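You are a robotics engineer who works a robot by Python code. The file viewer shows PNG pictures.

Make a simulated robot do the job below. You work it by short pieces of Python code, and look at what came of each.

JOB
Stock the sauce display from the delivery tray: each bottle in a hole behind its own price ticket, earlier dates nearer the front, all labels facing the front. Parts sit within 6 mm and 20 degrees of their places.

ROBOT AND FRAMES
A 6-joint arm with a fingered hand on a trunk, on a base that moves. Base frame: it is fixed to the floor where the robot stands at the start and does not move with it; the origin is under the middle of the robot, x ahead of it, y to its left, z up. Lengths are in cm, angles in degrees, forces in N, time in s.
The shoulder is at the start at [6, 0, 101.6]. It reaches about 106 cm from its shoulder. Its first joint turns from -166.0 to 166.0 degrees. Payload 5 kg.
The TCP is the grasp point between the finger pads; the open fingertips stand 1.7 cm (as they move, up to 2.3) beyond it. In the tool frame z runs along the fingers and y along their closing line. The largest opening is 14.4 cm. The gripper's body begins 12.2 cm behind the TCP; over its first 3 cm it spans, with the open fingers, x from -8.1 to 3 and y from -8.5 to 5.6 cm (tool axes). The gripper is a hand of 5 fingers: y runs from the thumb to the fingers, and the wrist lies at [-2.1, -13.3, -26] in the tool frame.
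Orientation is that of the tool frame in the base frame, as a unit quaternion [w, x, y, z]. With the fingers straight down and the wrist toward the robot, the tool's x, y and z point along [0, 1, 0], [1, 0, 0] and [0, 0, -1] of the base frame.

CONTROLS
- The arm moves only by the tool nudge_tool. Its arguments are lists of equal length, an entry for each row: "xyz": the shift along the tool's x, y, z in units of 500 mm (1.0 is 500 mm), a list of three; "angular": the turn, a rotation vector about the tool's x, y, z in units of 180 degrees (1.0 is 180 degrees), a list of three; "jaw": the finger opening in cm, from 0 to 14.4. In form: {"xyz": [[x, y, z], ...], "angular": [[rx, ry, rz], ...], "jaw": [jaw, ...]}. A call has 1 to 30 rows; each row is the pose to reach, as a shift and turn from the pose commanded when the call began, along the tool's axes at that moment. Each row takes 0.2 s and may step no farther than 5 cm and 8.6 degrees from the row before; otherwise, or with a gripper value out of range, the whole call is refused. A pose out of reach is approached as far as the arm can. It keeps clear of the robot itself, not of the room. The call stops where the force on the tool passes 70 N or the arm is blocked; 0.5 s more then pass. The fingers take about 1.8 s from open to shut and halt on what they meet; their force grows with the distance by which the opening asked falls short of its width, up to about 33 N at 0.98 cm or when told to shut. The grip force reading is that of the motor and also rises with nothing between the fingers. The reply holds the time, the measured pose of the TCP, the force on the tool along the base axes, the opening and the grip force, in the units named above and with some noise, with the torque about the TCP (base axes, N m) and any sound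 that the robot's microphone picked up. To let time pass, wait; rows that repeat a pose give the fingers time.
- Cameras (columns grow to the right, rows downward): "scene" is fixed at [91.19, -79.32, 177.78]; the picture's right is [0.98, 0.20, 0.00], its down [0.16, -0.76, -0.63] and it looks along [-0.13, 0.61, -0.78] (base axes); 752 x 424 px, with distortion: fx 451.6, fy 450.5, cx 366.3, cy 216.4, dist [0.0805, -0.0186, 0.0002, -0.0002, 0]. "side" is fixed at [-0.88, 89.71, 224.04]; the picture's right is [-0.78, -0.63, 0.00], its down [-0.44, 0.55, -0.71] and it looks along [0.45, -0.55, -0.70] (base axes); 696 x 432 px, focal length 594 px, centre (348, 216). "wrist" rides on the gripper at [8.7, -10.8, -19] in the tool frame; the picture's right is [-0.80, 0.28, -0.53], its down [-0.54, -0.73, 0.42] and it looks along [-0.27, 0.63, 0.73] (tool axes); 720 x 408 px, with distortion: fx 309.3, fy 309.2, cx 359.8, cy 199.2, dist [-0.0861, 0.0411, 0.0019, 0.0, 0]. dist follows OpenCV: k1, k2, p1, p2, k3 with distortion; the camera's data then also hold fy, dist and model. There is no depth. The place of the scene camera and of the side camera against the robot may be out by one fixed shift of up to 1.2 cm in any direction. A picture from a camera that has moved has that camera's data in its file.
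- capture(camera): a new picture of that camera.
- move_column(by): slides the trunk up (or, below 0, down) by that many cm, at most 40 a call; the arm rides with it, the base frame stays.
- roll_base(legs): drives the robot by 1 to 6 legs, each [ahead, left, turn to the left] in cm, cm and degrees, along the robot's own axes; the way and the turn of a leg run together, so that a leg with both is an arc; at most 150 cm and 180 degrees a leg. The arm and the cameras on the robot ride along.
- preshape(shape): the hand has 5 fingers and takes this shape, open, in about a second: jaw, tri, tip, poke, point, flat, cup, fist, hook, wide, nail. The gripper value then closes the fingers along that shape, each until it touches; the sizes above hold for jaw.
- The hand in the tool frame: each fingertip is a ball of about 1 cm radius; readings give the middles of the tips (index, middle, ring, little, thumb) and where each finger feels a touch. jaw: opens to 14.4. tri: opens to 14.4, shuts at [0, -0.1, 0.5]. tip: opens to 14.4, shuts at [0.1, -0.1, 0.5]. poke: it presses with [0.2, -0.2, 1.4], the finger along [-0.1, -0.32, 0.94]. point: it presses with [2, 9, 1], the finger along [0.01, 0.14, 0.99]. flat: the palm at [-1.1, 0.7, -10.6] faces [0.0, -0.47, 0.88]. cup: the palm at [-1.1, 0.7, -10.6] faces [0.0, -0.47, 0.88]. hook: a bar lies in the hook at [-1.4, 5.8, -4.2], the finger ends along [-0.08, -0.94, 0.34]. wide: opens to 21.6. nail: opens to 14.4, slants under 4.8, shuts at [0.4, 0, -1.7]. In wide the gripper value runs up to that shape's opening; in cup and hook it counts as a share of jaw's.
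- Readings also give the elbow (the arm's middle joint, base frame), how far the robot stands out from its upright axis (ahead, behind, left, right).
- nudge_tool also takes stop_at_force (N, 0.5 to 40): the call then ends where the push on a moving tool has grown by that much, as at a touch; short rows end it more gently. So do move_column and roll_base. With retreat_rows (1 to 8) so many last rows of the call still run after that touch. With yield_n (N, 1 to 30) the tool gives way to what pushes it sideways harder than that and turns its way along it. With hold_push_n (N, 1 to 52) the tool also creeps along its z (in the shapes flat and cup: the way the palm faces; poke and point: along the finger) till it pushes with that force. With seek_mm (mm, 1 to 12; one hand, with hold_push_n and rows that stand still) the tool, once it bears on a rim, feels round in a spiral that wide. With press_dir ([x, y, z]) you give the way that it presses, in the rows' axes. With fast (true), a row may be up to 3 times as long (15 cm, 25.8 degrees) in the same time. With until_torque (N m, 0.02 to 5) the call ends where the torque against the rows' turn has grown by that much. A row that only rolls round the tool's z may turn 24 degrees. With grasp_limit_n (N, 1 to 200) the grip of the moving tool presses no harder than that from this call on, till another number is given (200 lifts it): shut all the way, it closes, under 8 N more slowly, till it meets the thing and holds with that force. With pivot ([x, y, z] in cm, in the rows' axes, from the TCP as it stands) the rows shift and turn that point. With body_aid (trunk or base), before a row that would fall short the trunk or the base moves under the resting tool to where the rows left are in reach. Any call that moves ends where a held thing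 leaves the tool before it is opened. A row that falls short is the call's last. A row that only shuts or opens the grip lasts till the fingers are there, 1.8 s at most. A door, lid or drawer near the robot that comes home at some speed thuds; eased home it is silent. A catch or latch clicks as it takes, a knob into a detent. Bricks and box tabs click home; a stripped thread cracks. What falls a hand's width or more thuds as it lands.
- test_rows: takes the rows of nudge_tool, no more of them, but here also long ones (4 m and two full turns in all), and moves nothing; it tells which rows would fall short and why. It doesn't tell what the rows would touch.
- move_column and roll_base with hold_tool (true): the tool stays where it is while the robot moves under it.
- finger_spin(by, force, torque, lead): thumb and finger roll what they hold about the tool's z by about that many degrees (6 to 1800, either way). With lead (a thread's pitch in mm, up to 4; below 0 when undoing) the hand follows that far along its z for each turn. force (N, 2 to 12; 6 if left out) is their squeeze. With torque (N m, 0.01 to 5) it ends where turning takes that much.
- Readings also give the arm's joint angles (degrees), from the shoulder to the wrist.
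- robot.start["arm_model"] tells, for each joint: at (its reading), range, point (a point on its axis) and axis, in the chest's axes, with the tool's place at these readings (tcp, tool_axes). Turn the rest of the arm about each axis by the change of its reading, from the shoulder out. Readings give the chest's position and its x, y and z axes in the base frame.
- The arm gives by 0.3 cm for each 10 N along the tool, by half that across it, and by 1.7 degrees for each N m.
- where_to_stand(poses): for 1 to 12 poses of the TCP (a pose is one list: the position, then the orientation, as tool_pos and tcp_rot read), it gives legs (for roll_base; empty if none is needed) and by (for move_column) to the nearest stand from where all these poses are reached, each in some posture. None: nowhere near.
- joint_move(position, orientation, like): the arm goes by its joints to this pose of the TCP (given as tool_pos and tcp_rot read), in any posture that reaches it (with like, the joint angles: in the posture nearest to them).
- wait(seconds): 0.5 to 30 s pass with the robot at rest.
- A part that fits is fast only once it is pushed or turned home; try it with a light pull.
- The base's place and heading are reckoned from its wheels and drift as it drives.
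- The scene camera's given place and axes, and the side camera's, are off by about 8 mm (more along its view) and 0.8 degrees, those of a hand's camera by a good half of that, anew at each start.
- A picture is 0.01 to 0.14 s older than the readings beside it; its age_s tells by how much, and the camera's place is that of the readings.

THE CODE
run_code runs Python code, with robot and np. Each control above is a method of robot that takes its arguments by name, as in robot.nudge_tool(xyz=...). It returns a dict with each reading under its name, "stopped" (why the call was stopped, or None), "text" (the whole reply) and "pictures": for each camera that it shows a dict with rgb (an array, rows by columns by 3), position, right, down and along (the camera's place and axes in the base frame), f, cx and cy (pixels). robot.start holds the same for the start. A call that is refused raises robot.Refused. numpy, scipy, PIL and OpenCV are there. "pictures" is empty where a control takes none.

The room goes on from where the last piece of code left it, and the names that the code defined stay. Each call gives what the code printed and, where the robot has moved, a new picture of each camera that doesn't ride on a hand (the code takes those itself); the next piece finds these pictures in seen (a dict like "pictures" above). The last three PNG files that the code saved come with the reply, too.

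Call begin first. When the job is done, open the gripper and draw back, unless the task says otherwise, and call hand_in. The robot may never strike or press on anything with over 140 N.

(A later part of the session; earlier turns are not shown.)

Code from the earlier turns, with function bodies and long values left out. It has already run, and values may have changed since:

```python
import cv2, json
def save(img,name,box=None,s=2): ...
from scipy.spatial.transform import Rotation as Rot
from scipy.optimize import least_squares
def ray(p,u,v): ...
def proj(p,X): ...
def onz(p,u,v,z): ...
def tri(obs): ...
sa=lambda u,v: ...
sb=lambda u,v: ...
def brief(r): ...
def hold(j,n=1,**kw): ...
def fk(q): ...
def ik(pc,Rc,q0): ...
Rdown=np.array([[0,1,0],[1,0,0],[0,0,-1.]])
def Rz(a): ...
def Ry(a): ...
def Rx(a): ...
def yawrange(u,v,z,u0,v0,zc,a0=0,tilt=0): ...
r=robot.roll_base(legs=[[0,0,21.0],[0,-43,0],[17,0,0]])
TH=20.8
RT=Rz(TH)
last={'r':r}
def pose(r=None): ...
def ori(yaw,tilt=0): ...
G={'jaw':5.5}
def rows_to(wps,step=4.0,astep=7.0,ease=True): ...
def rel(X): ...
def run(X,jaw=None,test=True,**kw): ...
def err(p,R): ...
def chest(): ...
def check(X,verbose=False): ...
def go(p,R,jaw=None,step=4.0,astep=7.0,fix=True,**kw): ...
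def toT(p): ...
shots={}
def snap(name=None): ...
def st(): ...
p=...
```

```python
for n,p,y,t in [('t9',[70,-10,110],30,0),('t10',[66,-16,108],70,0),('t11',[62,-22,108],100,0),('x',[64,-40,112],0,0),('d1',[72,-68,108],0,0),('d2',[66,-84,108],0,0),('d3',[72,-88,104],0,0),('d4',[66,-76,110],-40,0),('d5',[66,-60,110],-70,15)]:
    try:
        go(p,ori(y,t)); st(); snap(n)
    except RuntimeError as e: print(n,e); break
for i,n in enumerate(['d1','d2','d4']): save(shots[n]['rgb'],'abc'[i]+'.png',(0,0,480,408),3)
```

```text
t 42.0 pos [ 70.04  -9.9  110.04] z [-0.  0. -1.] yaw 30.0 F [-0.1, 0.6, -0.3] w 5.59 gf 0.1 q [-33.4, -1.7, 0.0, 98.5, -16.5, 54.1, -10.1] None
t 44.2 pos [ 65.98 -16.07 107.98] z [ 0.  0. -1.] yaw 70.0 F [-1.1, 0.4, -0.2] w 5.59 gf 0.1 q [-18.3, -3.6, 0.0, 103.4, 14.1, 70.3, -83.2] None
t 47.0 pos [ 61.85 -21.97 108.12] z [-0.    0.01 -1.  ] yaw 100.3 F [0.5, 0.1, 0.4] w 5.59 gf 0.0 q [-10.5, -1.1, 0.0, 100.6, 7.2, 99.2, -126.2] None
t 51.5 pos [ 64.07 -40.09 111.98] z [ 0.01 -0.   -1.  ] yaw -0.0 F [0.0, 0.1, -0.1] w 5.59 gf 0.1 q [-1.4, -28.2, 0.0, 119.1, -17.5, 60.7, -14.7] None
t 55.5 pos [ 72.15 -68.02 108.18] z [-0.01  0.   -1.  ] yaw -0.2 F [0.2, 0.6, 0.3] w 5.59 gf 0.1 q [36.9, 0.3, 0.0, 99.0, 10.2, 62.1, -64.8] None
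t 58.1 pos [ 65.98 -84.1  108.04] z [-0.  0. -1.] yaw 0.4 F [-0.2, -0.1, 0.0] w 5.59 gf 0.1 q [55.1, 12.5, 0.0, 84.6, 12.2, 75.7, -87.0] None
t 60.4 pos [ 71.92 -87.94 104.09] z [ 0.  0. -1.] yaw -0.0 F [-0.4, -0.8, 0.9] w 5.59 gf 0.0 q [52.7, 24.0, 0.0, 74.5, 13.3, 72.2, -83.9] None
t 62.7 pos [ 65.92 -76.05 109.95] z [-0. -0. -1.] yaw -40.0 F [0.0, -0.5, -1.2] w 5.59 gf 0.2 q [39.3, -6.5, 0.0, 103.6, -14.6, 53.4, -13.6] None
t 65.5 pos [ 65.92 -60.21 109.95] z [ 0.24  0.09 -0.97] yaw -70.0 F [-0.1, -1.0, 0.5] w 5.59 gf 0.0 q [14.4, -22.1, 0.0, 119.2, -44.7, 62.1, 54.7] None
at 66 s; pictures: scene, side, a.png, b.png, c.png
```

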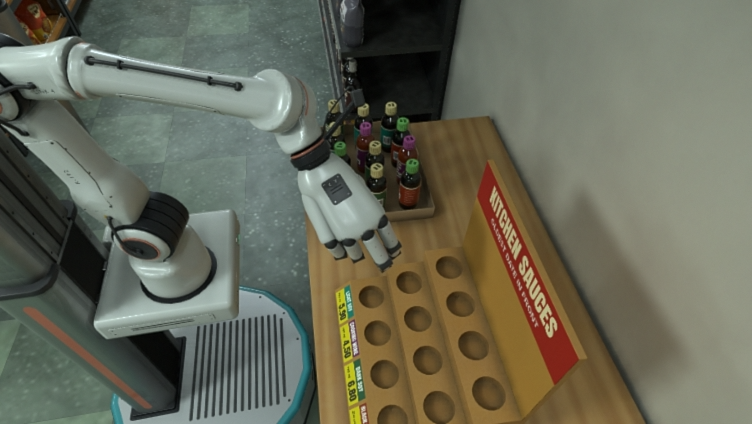

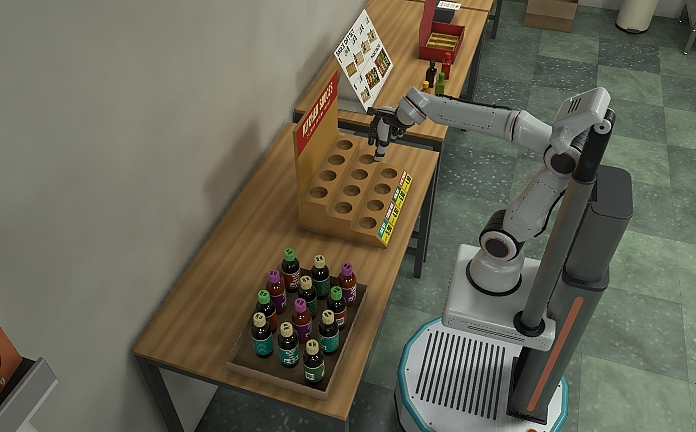

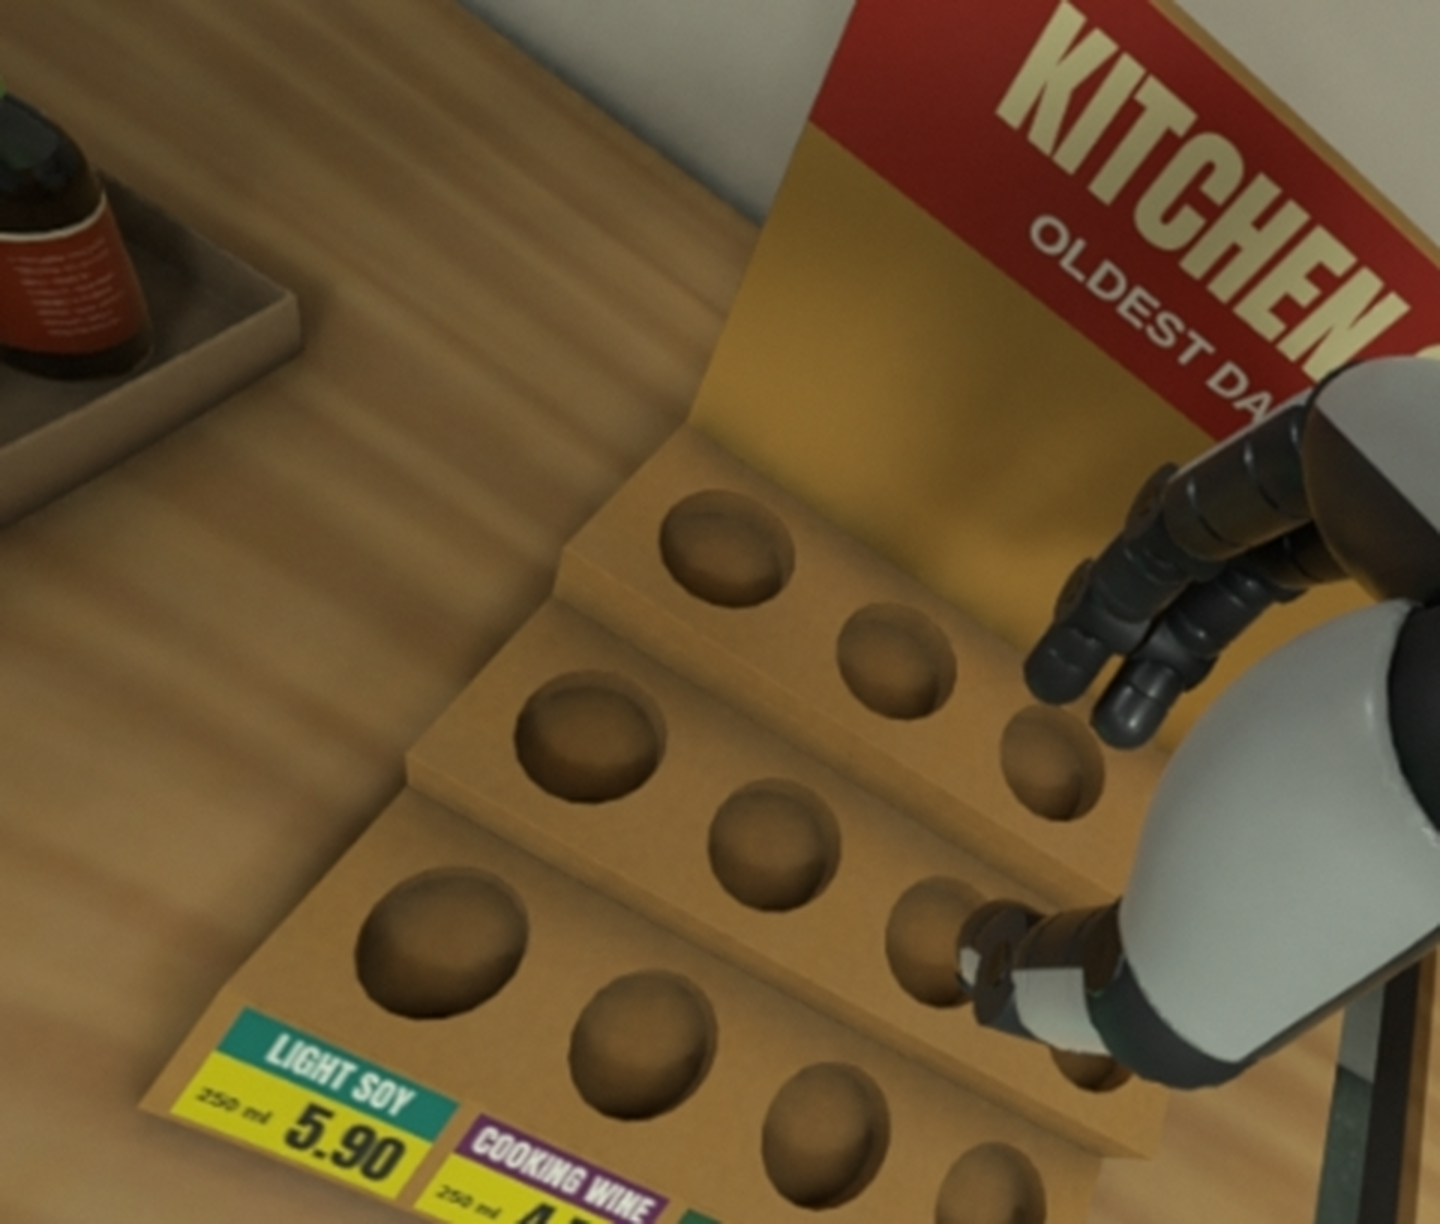

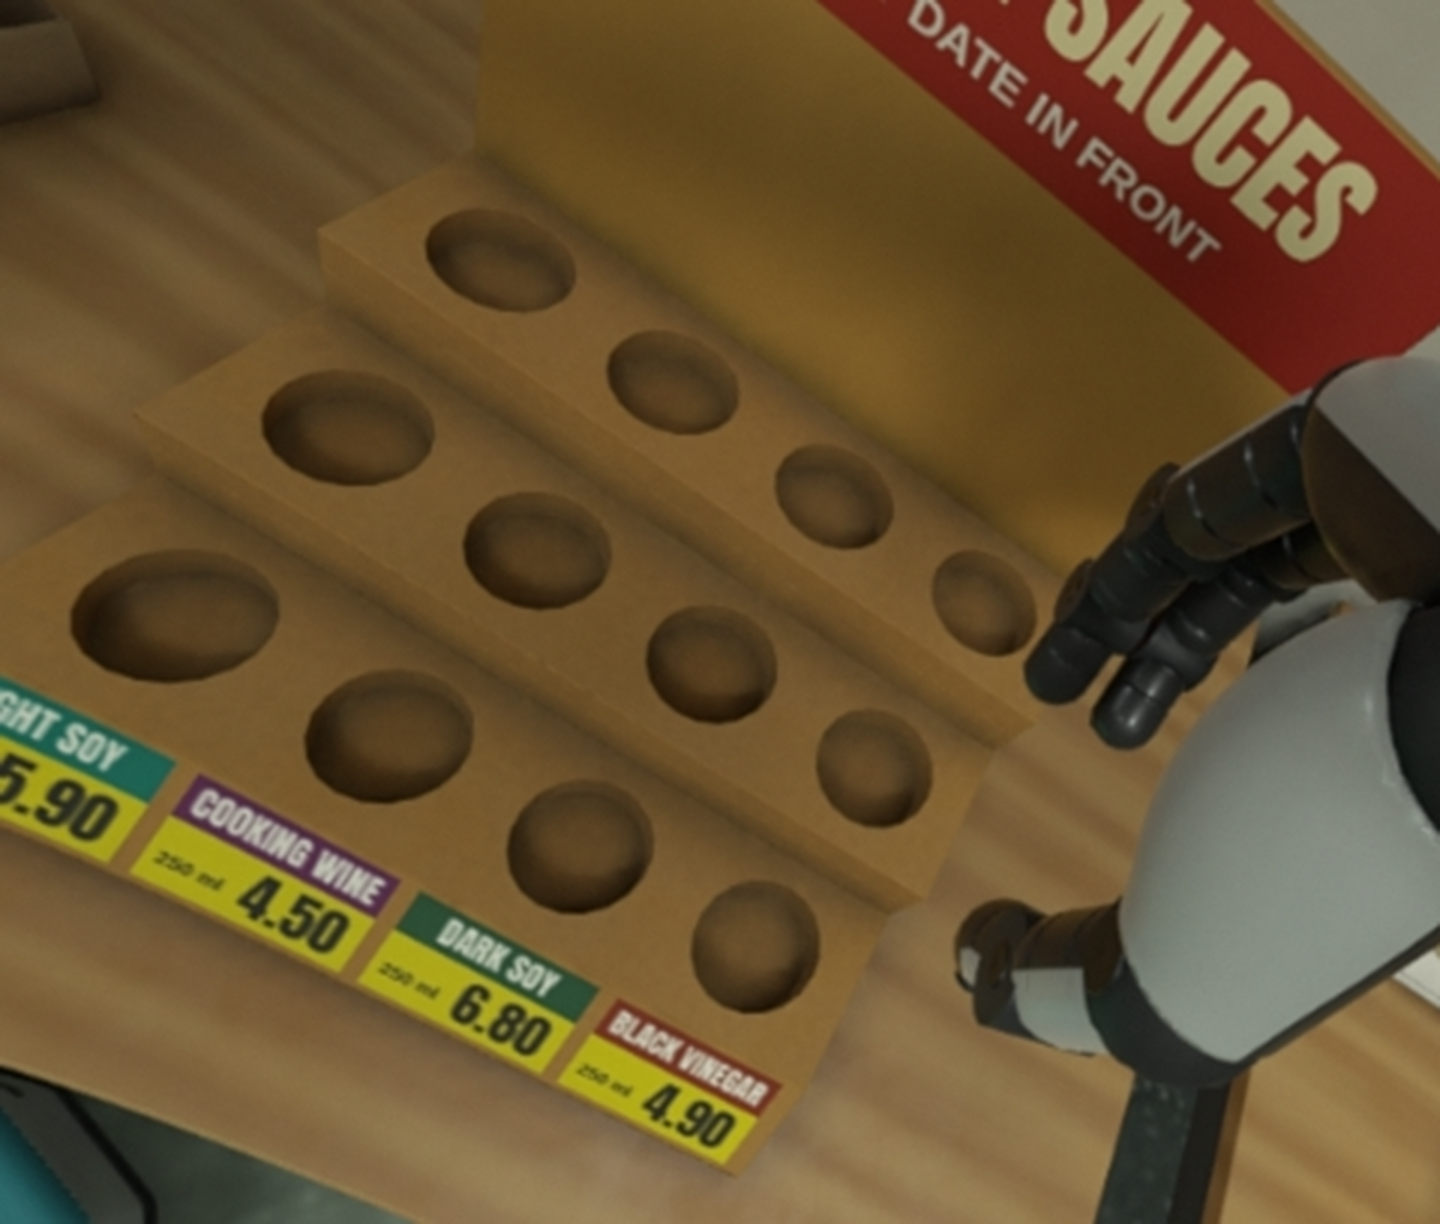

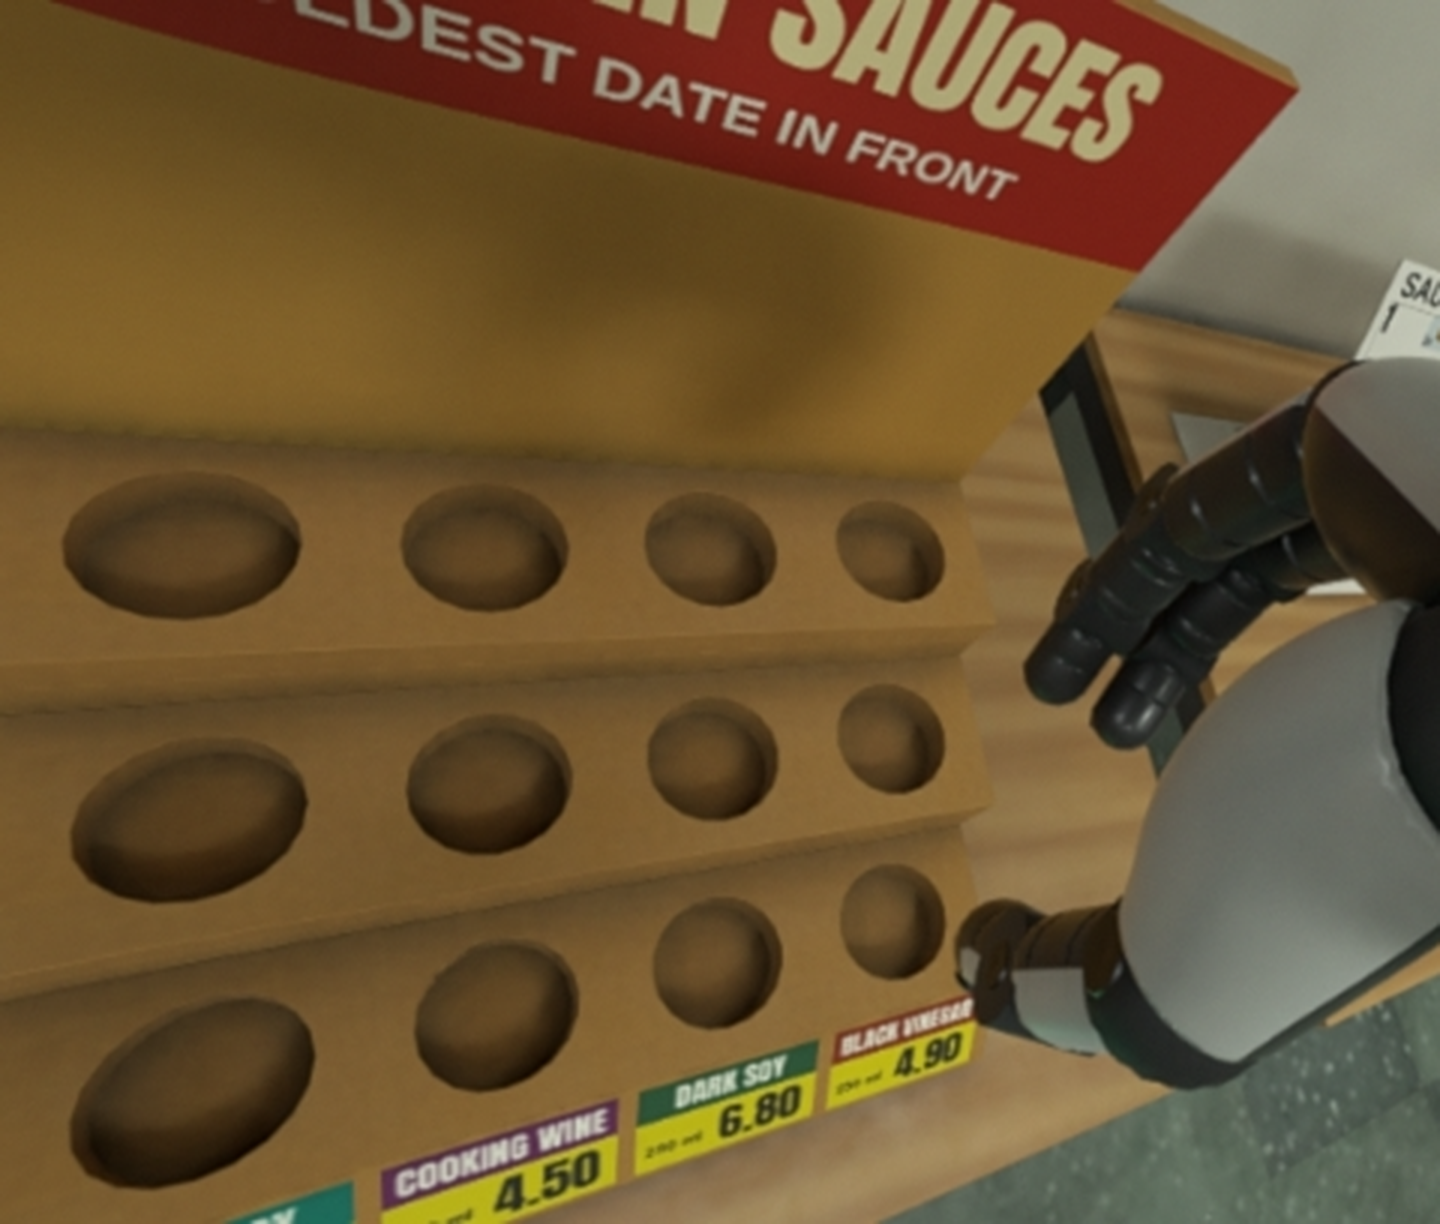

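```python
from scipy.ndimage import map_coordinates, gaussian_filter
w3=lambda n,u,v,y0=0:(shots[n],(u+.5)/3-.5,y0+(v+.5)/3-.5)
hp={'d1':{(2,0):(727,548),(2,1):(896,660),(2,2):(1052,762),(1,0):(590,737),(1,1):(774,845),(0,0):(442,942),(0,1):(643,1044),(0,2):(825,1135)},
'd2':{(2,0):(501,260),(2,1):(673,382),(2,2):(834,497),(2,3):(984,602),(1,0):(348,428),(1,1):(537,550),(1,2):(711,664),(1,3):(874,768),(0,0):(175,615),(0,1):(389,736),(0,2):(580,846),(0,3):(755,946)},
'd4':{(2,0):(181,545),(2,1):(485,548),(2,2):(710,549),(2,3):(890,551),(1,0):(189,820),(1,1):(489,784),(1,2):(712,759),(1,3):(891,738),(0,0):(192,1093),(0,1):(496,1015),(0,2):(717,962),(0,3):(892,922)}}
H0={}
for i in range(3):
  for j in range(4):
    X,e=tri([w3(n,*hp[n][(i,j)]) for n in hp if (i,j) in hp[n]]); H0[i,j]=X; print(i,j,X,np.array(e))
names=['L-FEB27','V-DEC27','W-MAR27','V-SEP28','L-OCT27','W-JAN28','D-APR27','D-MAY28','D-AUG27','L-JUN27','V-JUL27','W-NOV27']
cp={'t1':[(538,431),(709,501),(853,593),(995,713),(380,549),(569,680),(763,762),(922,884),(70,676),(375,853),(612,962),(831,1079)],
't2':[(838,568),(992,630),None,None,(724,710),(906,833),None,None,(503,868),(775,1031),(984,1120),None],
't3':[(609,605),(815,677),(986,780),None,(420,795),(668,950),(898,1023),(1091,1152),None,None,None,None]}
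cp2={'t5':[None,(505,30),(717,169),(922,343),None,(220,272),(552,398),(802,587),None,None,(208,738),None],
't6':[None,None,(943,86),None,None,(630,141),(853,247),None,None,(395,305),(684,460),None]}
C0={}
for k,nm in enumerate(names):
    X,e=tri([w3(n,*cp[n][k]) for n in cp if cp[n][k]]+[w3(n,*cp2[n][k],100) for n in cp2 if cp2[n][k]]); C0[nm]=X; print(nm,X,np.array(e))
p=shots['t1']; print(p['tR'].T@(p['position']-p['tp']))
p=shots['d4']; print(p['tR'].T@(p['position']-p['tp']))
```

```text
0 0 [ 66.6  -55.56  80.07] [0.11 0.09 0.19]
0 1 [ 66.33 -64.86  80.07] [0.07 0.06 0.12]
0 2 [ 66.04 -74.11  80.14] [0.09 0.06 0.11]
0 3 [ 65.78 -83.35  79.84] [0.09 0.09]
1 0 [ 75.52 -55.88  84.42] [0.09 0.08 0.15]
1 1 [ 75.21 -65.18  84.54] [0.05 0.06 0.09]
1 2 [ 74.97 -74.41  84.33] [0.06 0.06]
1 3 [ 74.68 -83.69  84.37] [0.06 0.06]
2 0 [ 84.49 -56.17  88.86] [0.08 0.07 0.15]
2 1 [ 84.08 -65.48  89.01] [0.04 0.06 0.1 ]
2 2 [ 83.79 -74.73  89.  ] [0.07 0.04 0.11]
2 3 [ 83.43 -83.88  89.06] [0.1 0.1]
L-FEB27 [82.67 -0.7  92.02] [0.   0.15 0.15]
V-DEC27 [84.49 -8.28 92.01] [0.03 0.21 0.13 0.14]
W-MAR27 [ 84.36 -16.15  92.36] [0.13 0.05 0.12 0.2 ]
V-SEP28 [ 82.78 -25.27  92.4 ] [0.03 0.03]
L-OCT27 [74.29  0.15 92.11] [0.09 0.17 0.12]
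W-JAN28 [73.53 -8.45 92.37] [0.05 0.19 0.02 0.11 0.18]
D-APR27 [ 74.7  -16.53  92.53] [0.17 0.15 0.17 0.24]
D-MAY28 [ 73.58 -25.45  91.92] [0.07 0.03 0.05]
D-AUG27 [65.73  3.28 92.51] [0.09 0.09]
L-JUN27 [64.89 -6.95 92.82] [0.06 0.14 0.1 ]
V-JUL27 [ 65.12 -15.51  92.61] [0.08 0.14 0.08 0.13]
W-NOV27 [ 88.93 -73.4  -66.63] [0.]
[  8.97 -10.84 -18.86]
[  8.87 -10.88 -18.78]
at 66 s; pictures: none, as the robot has not moved
```

```python
C0['W-NOV27']=onz(*w3('t1',831,1079),92.4)
CAL=np.zeros(6)
def cal(p,c=None,dv=None):
    c=CAL if c is None else c
    if dv is not None: c=c+dv
    R=np.stack([p['right'],p['down'],p['along']],1)
    q=dict(p); q['position']=p['position']+R@c[:3]
    R2=R@Rot.from_rotvec(np.radians(c[3:])).as_matrix()
    q['right'],q['down'],q['along']=R2.T
    return q
def undist(p,uv):
    K=np.array([[p['f'],0,p['cx']],[0,p.get('fy',p['f']),p['cy']],[0,0,1]])
    xy=cv2.undistortPointsIter(np.array(uv,float).reshape(-1,1,2),K,np.array(p.get('dist',np.zeros(5)),float),None,None,(3,50,1e-9))[:,0]
    return np.c_[xy,np.ones(len(xy))]
def dirs(p,n): return n@np.stack([p['right'],p['down'],p['along']],0)
# hand mask (tri, 5.5 open)
HM=np.zeros((408,720),np.uint8)
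cv2.fillPoly(HM,[np.array([(335,220),(350,182),(385,148),(432,125),(445,112),(480,112),(720,215),(720,408),(460,408),(445,360),(395,368),(355,355),(320,345),(312,315),(328,293),(368,293),(372,255),(358,245),(340,238)])],1)
def samp(img,uv): return np.stack([map_coordinates(img[...,c],[uv[...,1],uv[...,0]],order=1,mode='nearest') for c in range(img.shape[2])],-1)
def edges(p,P3,P3out,kind,win=3.0,mask=HM):
    a=proj(p,P3);b=proj(p,P3out);n=b-a;n/=np.linalg.norm(n,axis=1)[:,None]
    img=p.setdefault('_f',p['rgb'].astype(float))
    s=np.arange(-win-1,win+1.01,.25)
    uv=a[:,None]+n[:,None]*s[None,:,None]
    I=samp(img,uv)
    if kind=='hole': f=I.sum(-1)
    elif kind=='cream': f=-(I[...,0]+I[...,1])
    elif kind=='green': f=-(I[...,1])*2
    elif kind=='purple': f=-I[...,2]*2
    g=f[:,6:]-f[:,:-6]; sg=s[3:-3]
    k=g.argmax(1); gm=g.max(1)
    ok=(k>0)&(k<len(sg)-1)&(gm>(12 if kind=='hole' else 40))
    ok&=(a[:,0]>5)&(a[:,0]<714)&(a[:,1]>5)&(a[:,1]<402)
    ai=np.clip(a.round().astype(int),0,[719,407]); ok&=mask[ai[:,1],ai[:,0]]==0
    k=np.clip(k,1,len(sg)-2);i=np.arange(len(k))
    d=(g[i,k-1]-g[i,k+1])/(2*(g[i,k-1]-2*g[i,k]+g[i,k+1])-1e-9)
    e=a+n*(sg[k]+.25*np.clip(d,-1,1))[:,None]
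    return e,ok
def circ(c,r,ang): return np.array(c)+np.c_[r*np.cos(ang),r*np.sin(ang),0*ang]
kindof=lambda nm:{'L':'cream','D':'cream','V':'green','W':'purple'}[nm[0]]
def capedges(p,c,nm,rc,hc,win=3.0,mask=HM):
    d=c[:2]-p['position'][:2]; a0=np.arctan2(d[1],d[0])
    if (c-p['position'])@p['along']<5: return np.zeros((0,2)),np.zeros((0,2))
    if abs((c-p['position'])@p['right'])/((c-p['position'])@p['along'])>1.5 or abs((c-p['position'])@p['down'])/((c-p['position'])@p['along'])>1: return np.zeros((0,2)),np.zeros((0,2))
    an=a0+np.radians(np.linspace(-85,85,20))
    e1,o1=edges(p,circ(c,rc,an),circ(c,rc+.1,an),kindof(nm),win,mask)
    an=a0+np.radians(np.linspace(115,245,14)); cb=c-[0,0,hc]
    e2,o2=edges(p,circ(cb,rc,an),circ(cb,rc+.1,an),kindof(nm),win,mask)
    if np.linalg.norm(d)<5: o2[:]=False
    return e1[o1],e2[o2]
def cres(p,n,c,r):
    d=dirs(p,n);t=(c[2]-p['position'][2])/d[:,2];X=p['position']+d*t[:,None]
    rad=X[:,:2]-c[:2];L=np.linalg.norm(rad,axis=1);rh=rad/L[:,None]
    dn=d/np.linalg.norm(d,axis=1)[:,None]
    sc=np.abs(dn[:,2])/np.sqrt(dn[:,2]**2+(rh*dn[:,:2]).sum(1)**2)
    return (L-r)*sc*309/(t*np.linalg.norm(d,axis=1))
views=[n for n in shots if n!='x']
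# params: cal6, hole grid (u0,v0,z0,ang,du,dv,dz,r), caps (ztop,rc,hc), 12x2, per-view 6
x=np.r_[np.zeros(6),66.6,-55.56,80.07,-1.85,8.92,9.28,4.43,2.85,92.35,1.6,2.0,np.array([C0[n][:2] for n in names]).ravel(),np.zeros(6*len(views))]
def holec(x,i,j):
    a=np.radians(x[9]);return np.array([x[6]+i*x[10]*np.cos(a)+j*x[11]*np.sin(a),x[7]+i*x[10]*np.sin(a)-j*x[11]*np.cos(a),x[8]+i*x[12]])
capc=lambda x,k:np.r_[x[17+2*k:19+2*k],x[14]]
vc=lambda x,vi:cal(shots[views[vi]],x[:6],x[41+6*vi:47+6*vi])
for it,win in enumerate([5,3,2]):
    obs=[]
    for vi,n in enumerate(views):
        p=vc(x,vi);o=[]
        if n[0]=='d':
            an=np.radians(np.arange(0,360,10))
            for i in range(3):
                for j in range(4):
                    c=holec(x,i,j); w=c-p['position']
                    if w@p['along']<5 or abs(w@p['right'])/(w@p['along'])>1.3 or abs(w@p['down'])/(w@p['along'])>.8: continue
                    e,ok=edges(p,circ(c,x[13],an),circ(c,x[13]+.1,an),'hole',min(win,3))
                    if ok.sum()>5:o.append(('h',(i,j),undist(p,e[ok]),e[ok]))
        else:
            for k,nm in enumerate(names):
                e1,e2=capedges(p,capc(x,k),nm,x[15],x[16],win)
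                if len(e1)>4:o.append(('t',k,undist(p,e1),e1))
                if len(e2)>4:o.append(('b',k,undist(p,e2),e2))
        obs.append(o)
    def res(x):
        out=[]
        for vi in range(len(views)):
            p=vc(x,vi)
            for ty,k,n,_ in obs[vi]:
                if ty=='h': out.append(cres(p,n,holec(x,*k),x[13]))
                else: out.append(cres(p,n,capc(x,k)-[0,0,x[16]*(ty=='b')],x[15]))
        pv=x[41:].reshape(-1,6)
        return np.r_[np.concatenate(out),(pv/[.03,.03,.03,.08,.08,.08]).ravel(),x[:6]/.5]
    s=least_squares(res,x,loss='soft_l1',f_scale=.5,max_nfev=15);x=s.x
    rr=res(x)[:-6-6*len(views)];print(len(rr),np.median(abs(rr)),'cal',x[:6],'grid',x[6:14],'cap',x[14:17])
print(x[41:].reshape(-1,6))
for k,n in enumerate(names): print(n,capc(x,k))
def overlay(p,pts,col=(255,255,0),s=3,im=None):
    if im is None: im=cv2.resize(p['rgb'],None,fx=s,fy=s,interpolation=cv2.INTER_CUBIC)
    for u,v in pts:
        if abs(u)<2000 and abs(v)<2000: cv2.circle(im,(int(round((u+.5)*s-.5)),int(round((v+.5)*s-.5))),1,col,-1)
    return im
for f,n in [('a','t10'),('b','d3')]:
    vi=views.index(n);p=vc(x,vi);an=np.radians(np.arange(0,360,10))
    im=overlay(p,np.vstack([o[3] for o in obs[vi]]),(255,0,0))
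    for ty,k,_,_ in obs[vi]:
        im=overlay(p,proj(p,circ(holec(x,*k),x[13],an) if ty=='h' else circ(capc(x,k)-[0,0,x[16]*(ty=='b')],x[15],an)),(0,255,255),im=im)
    save(im[200:,:1300],f+'.png',s=1)
```

```text
4262 0.11531915353557129 cal [ 0.    0.21  0.01  0.41 -0.07 -0.2 ] grid [ 66.71 -55.8   80.29  -1.47   8.81   9.19   4.48   3.01] cap [92.36  1.56  2.46]
4410 0.1116019955905817 cal [ 0.    0.24  0.02  0.44 -0.08 -0.17] grid [ 66.73 -55.8   80.26  -1.49   8.81   9.2    4.48   3.01] cap [92.36  1.56  2.48]
4395 0.1134548404919179 cal [-0.    0.25  0.02  0.45 -0.07 -0.17] grid [ 66.74 -55.8   80.25  -1.5    8.81   9.2    4.48   3.01] cap [92.36  1.56  2.47]
[[-0.   -0.    0.   -0.01 -0.   -0.01]
 [ 0.01 -0.01  0.    0.03  0.14  0.01]
 [ 0.02  0.   -0.01 -0.11  0.09  0.01]
 [-0.01 -0.    0.01 -0.   -0.   -0.01]
 [-0.   -0.1  -0.07  0.07 -0.06 -0.01]
 [ 0.    0.11  0.01 -0.16  0.03 -0.05]
 [ 0.01  0.01 -0.   -0.06  0.02 -0.04]
 [-0.01 -0.   -0.01 -0.   -0.13  0.  ]
 [ 0.01 -0.    0.    0.05  0.07  0.04]
 [-0.    0.    0.01 -0.02 -0.02 -0.  ]
 [-0.01 -0.01  0.    0.03 -0.12  0.02]
 [-0.01  0.01  0.04 -0.   -0.01  0.02]
 [ 0.   -0.   -0.    0.08  0.01  0.  ]
 [ 0.    0.01 -0.01 -0.   -0.03 -0.06]
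 [ 0.01 -0.01 -0.04  0.17  0.02  0.01]
 [-0.    0.    0.01 -0.05 -0.01  0.04]]
L-FEB27 [82.35 -0.8  92.36]
V-DEC27 [84.21 -8.33 92.36]
W-MAR27 [ 84.3  -16.19  92.36]
V-SEP28 [ 83.   -25.34  92.36]
L-OCT27 [74.18  0.05 92.36]
W-JAN28 [73.41 -8.58 92.36]
D-APR27 [ 74.65 -16.68  92.36]
D-MAY28 [ 73.47 -25.36  92.36]
D-AUG27 [65.75  3.2  92.36]
L-JUN27 [64.8  -7.07 92.36]
V-JUL27 [ 65.12 -15.56  92.36]
W-NOV27 [ 64.81 -24.94  92.36]
at 66 s; pictures: a.png, b.png
```

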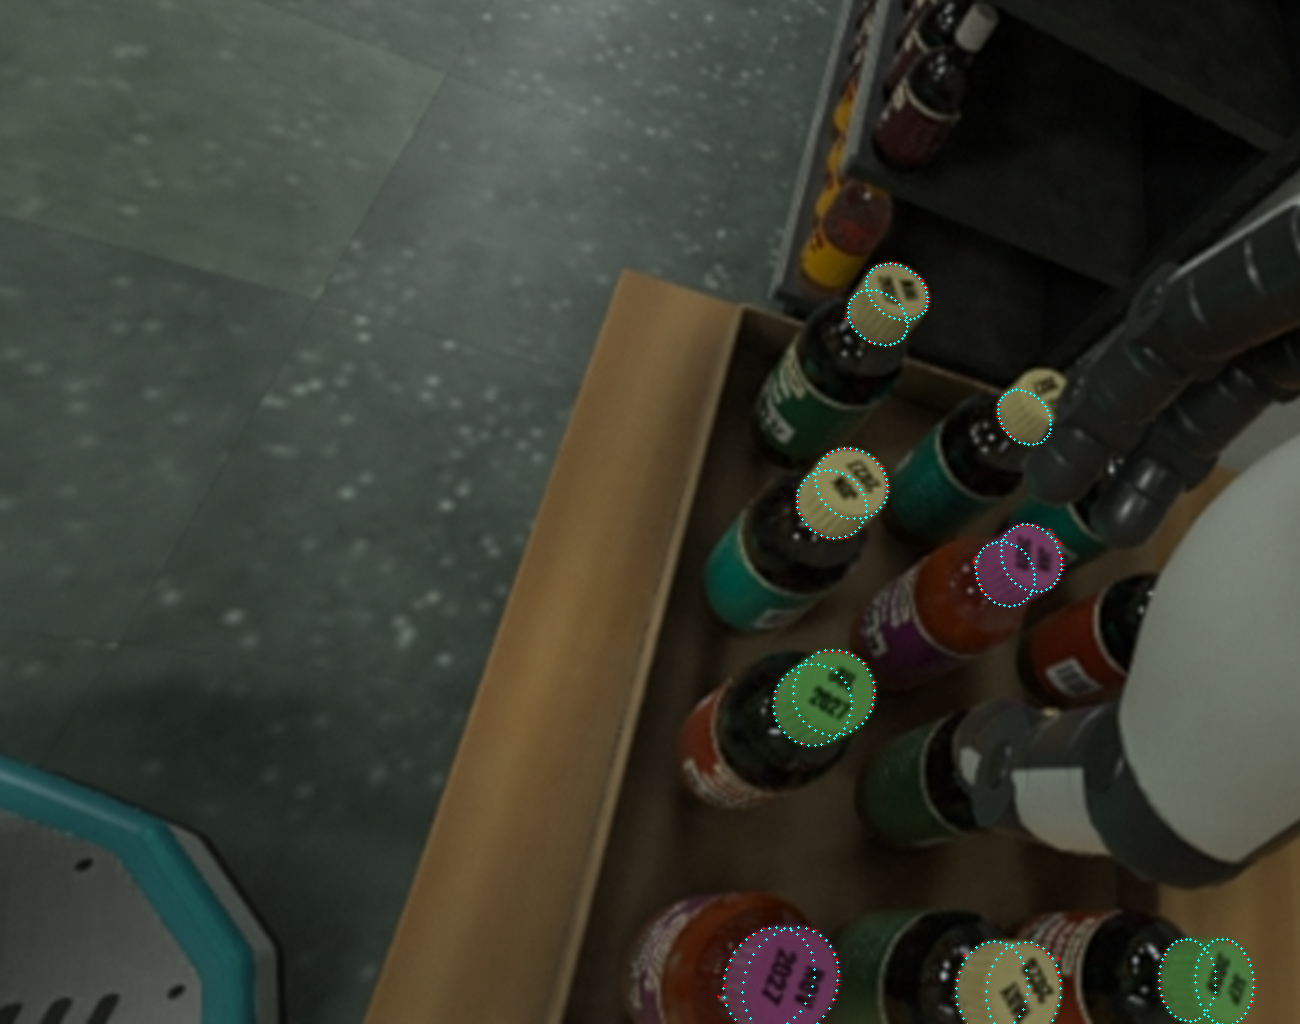

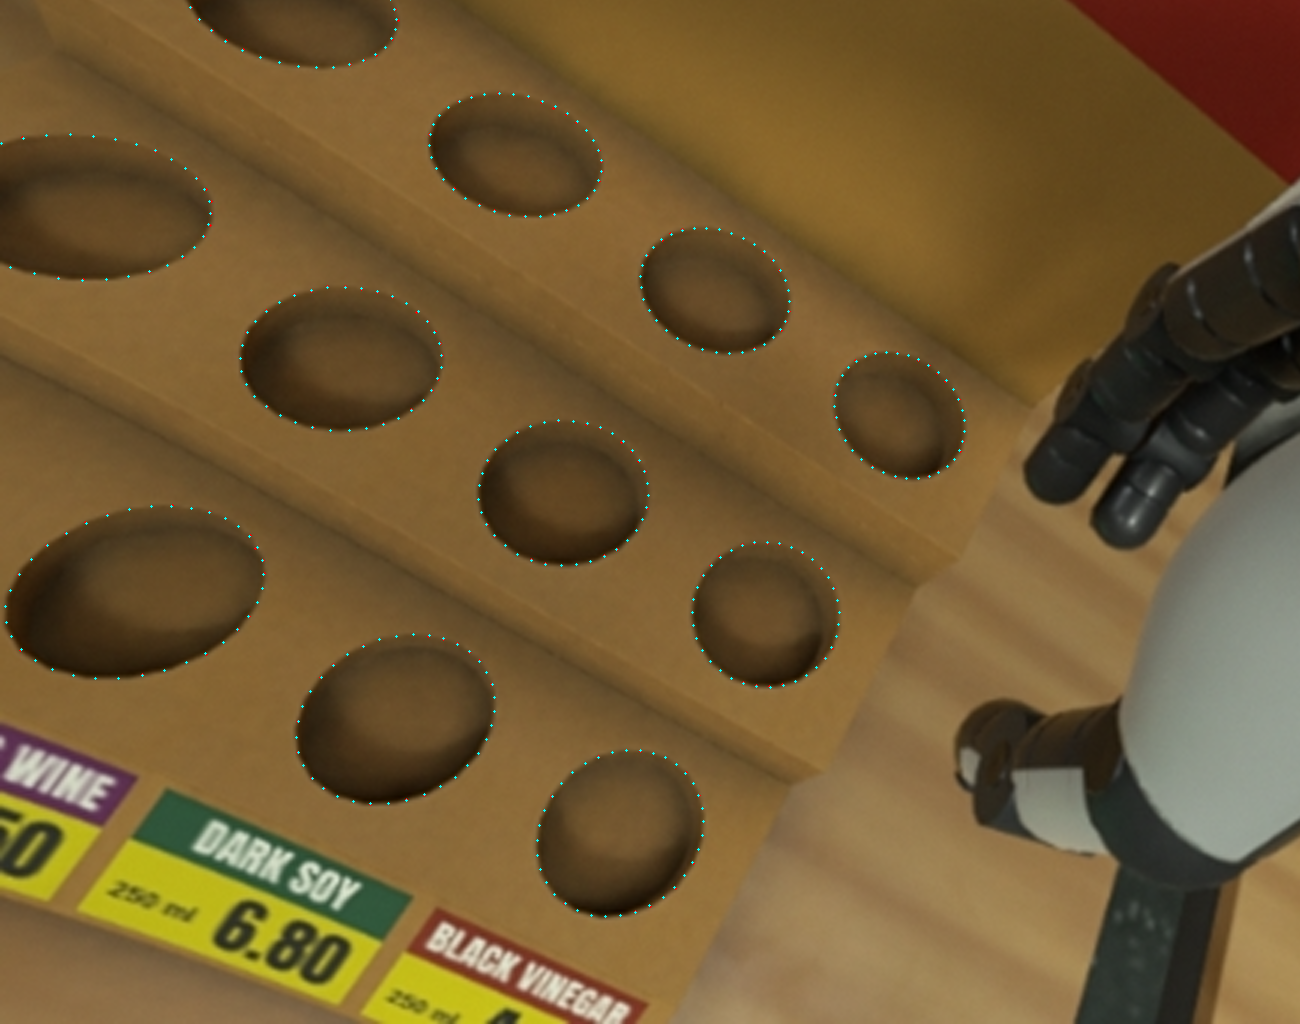

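```python
XB=x.copy(); CAL=x[:6].copy()
V={n:vc(x,i) for i,n in enumerate(views)}
HOLE={(i,j):holec(x,i,j) for i in range(3) for j in range(4)}
CAP={n:capc(x,k) for k,n in enumerate(names)}
RC,HC=x[15],x[16]; DANG=x[9]
def v3(n,u,v,y0=0): return (V[n],(u+.5)/3-.5,y0+(v+.5)/3-.5)
print('board red lower left',tri([v3('d1',810,121),v3('d1',810,121)][:1]+[v3('d1',810,121)]) if 0 else '')
print('board foot L',tri([v3('d1',690,420),v3('d2',475,150)]), onz(*v3('d1',690,420),89.21))
print('board foot R',onz(*v3('d4',962,478),89.21))
o,d=ray(*v3('d4',1298,91)); 
for uu in (88,88.5,89): print('board top R',o+d*(uu-o[0])/d[0])
print('tray corner',tri([v3('t1',475,395),v3('t2',697,500),v3('t3',512,513)]))
print('table corner',tri([v3('t1',703,198),v3('t2',857,271),v3('t3',752,254)]))
print('tray FR',onz(*v3('t6',862,843,100),79.3),'FL',onz(*v3('t2',257,995),79.3),'BR',onz(*v3('t5',952,412,100),79.3))
def rect(p,c,half=1.7,N=136):
    g=np.linspace(half,-half,N); U,Vv=np.meshgrid(g,g,indexing='ij')
    uv=proj(p,np.c_[c[0]+U.ravel(),c[1]+Vv.ravel(),np.full(N*N,c[2])]).reshape(N,N,2)
    return np.stack([map_coordinates(p['rgb'][...,k].astype(float),[uv[...,1],uv[...,0]],order=3,mode='nearest') for k in range(3)],-1).clip(0,255),uv
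def bestviews(c,VV):
    out=[]
    for n,p in VV.items():
        w=c-p['position']
        if w@p['along']<5 or abs(w@p['right'])/(w@p['along'])>1.4: continue
        uv=proj(p,circ(c,1.4,np.linspace(0,6.28,12)))
        if (uv<2).any() or (uv[:,0]>717).any() or (uv[:,1]>405).any(): continue
        ai=uv.round().astype(int)
        if HM[ai[:,1],ai[:,0]].any(): continue
        out.append((cv2.contourArea(uv.astype(np.float32)),n))
    return [n for a,n in sorted(out)[::-1]]
TV={n:p for n,p in V.items() if n[0]=='t'}
RECT={}
for nm in names:
    b=bestviews(CAP[nm],TV)[:3]
    RECT[nm]=np.mean([rect(V[n],CAP[nm])[0] for n in b],0)
save(np.vstack([np.hstack([RECT[n] for n in names[4*i:4*i+4]]) for i in range(3)])*1.3,'a.png',s=2.5)
```

```text
board red lower left 
board foot L (array([ 89.05, -51.28,  89.17]), [np.float64(0.08), np.float64(0.08)]) [ 89.11 -51.3   89.21]
board foot R [ 88.22 -89.39  89.21]
board top R [ 88.   -89.22 116.86]
board top R [ 88.5  -89.76 116.62]
board top R [ 89.   -90.31 116.38]
tray corner (array([90.11,  7.38, 79.39]), [np.float64(0.02), np.float64(0.07), np.float64(0.08)])
table corner (array([119.73,   9.73,  74.99]), [np.float64(0.08), np.float64(0.05), np.float64(0.13)])
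tray FR [ 59.64 -29.79  79.3 ] FL [60.77  8.45 79.3 ] BR [ 88.88 -30.54  79.3 ]
at 66 s; pictures: a.png
```

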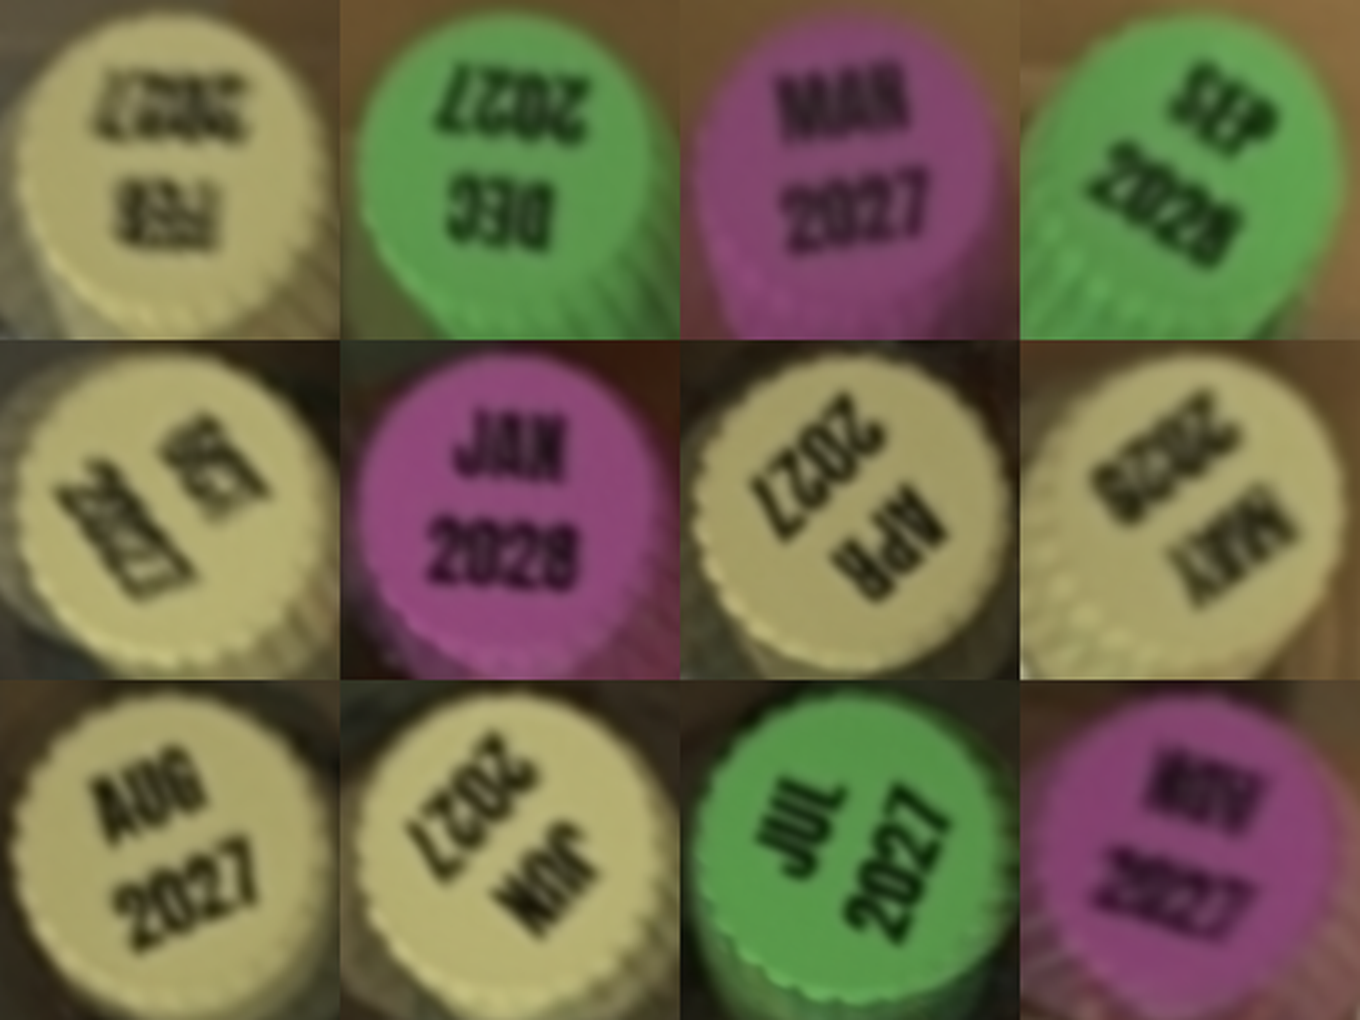

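```python
def textang(im,guess,rng=25):
    N=im.shape[0]; g=np.linspace(1.7,-1.7,N); U,Vv=np.meshgrid(g,g,indexing='ij')
    m=np.hypot(U,Vv)<1.3; L=im.sum(-1); bg=np.percentile(L[m],75)
    w=np.clip((bg-L)/bg-.12,0,None)*m
    best=[]
    for a in np.arange(guess-rng,guess+rng+.1,.5):
        t=U*np.cos(np.radians(a))+Vv*np.sin(np.radians(a))
        h=np.histogram(t,bins=68,range=(-1.7,1.7),weights=w)[0]; h=gaussian_filter(h,1.0)
        best.append(((h**2).sum(),a))
    return max(best)[1]
guess=dict(zip(names,[178,175,9,-33,-50,-3,222,212,22,228,62,-17]))
PHI={}
for nm in names:
    b=bestviews(CAP[nm],TV)[:4]
    a=[textang(rect(V[n],CAP[nm])[0],guess[nm]) for n in b]; PHI[nm]=float(np.median(a)); print(nm,a)
RB=2.75
def unwrap(p,c,phi,r=None,span=180):
    r=r or RB
    th=np.radians(180+phi+np.linspace(-span,span,2*span+1)); z=np.linspace(c[2]-5,c[2]-17.5,250)
    Z,T=np.meshgrid(z,th,indexing='ij')
    X=np.stack([c[0]+r*np.cos(T),c[1]+r*np.sin(T),Z],-1)
    uv=proj(p,X.reshape(-1,3)).reshape(*Z.shape,2)
    d=p['position']-X; vis=(d[...,0]*np.cos(T)+d[...,1]*np.sin(T))>0
    im=np.stack([map_coordinates(p['rgb'][...,k].astype(float),[uv[...,1],uv[...,0]],order=3) for k in range(3)],-1).clip(0,255)*vis[...,None]
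    im[::6,span]=(255,0,0)
    return im
pairs=[('D-AUG27','t6'),('D-AUG27','t10'),('W-JAN28','t6'),('W-MAR27','t5'),('V-SEP28','t5'),('W-NOV27','t6'),('L-OCT27','t2'),('V-JUL27','t10'),('V-JUL27','t11'),('L-FEB27','t5'),('L-JUN27','t11'),('D-AUG27','t11')]
ims=[unwrap(V[v],CAP[n],PHI[n]) for n,v in pairs]
save((np.vstack([np.hstack(ims[4*i:4*i+4]) for i in range(3)])*1.5).clip(0,255),'a.png',s=1.2)
im=None
for n in ['W-JAN28','W-MAR27','V-SEP28','V-DEC27','D-MAY28']:
    for dz in (7,17):
        im=overlay(V['t5'],proj(V['t5'],circ(CAP[n]-[0,0,dz],RB,np.radians(np.arange(0,360,8)))),(0,255,255),s=4,im=im)
save((im[400:1400,100:1400]*1.5).clip(0,255),'b.png',s=1)
```

```text
L-FEB27 [np.float64(180.0), np.float64(180.5), np.float64(180.0), np.float64(180.5)]
V-DEC27 [np.float64(175.0), np.float64(175.0), np.float64(176.0), np.float64(176.5)]
W-MAR27 [np.float64(9.0), np.float64(8.5), np.float64(10.0), np.float64(9.0)]
V-SEP28 [np.float64(-32.5), np.float64(-32.5)]
L-OCT27 [np.float64(-52.0), np.float64(-51.5), np.float64(-51.0), np.float64(-51.5)]
W-JAN28 [np.float64(-3.5), np.float64(-4.5), np.float64(-3.5), np.float64(-4.5)]
D-APR27 [np.float64(226.0), np.float64(226.5), np.float64(227.0), np.float64(225.0)]
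D-MAY28 [np.float64(217.5), np.float64(217.0), np.float64(217.0)]
D-AUG27 [np.float64(24.0), np.float64(25.5), np.float64(25.0), np.float64(24.0)]
L-JUN27 [np.float64(231.0), np.float64(231.5), np.float64(231.5), np.float64(231.5)]
V-JUL27 [np.float64(70.0), np.float64(70.0), np.float64(70.0), np.float64(70.0)]
W-NOV27 [np.float64(-13.5), np.float64(-13.5)]
at 66 s; pictures: a.png, b.png
```

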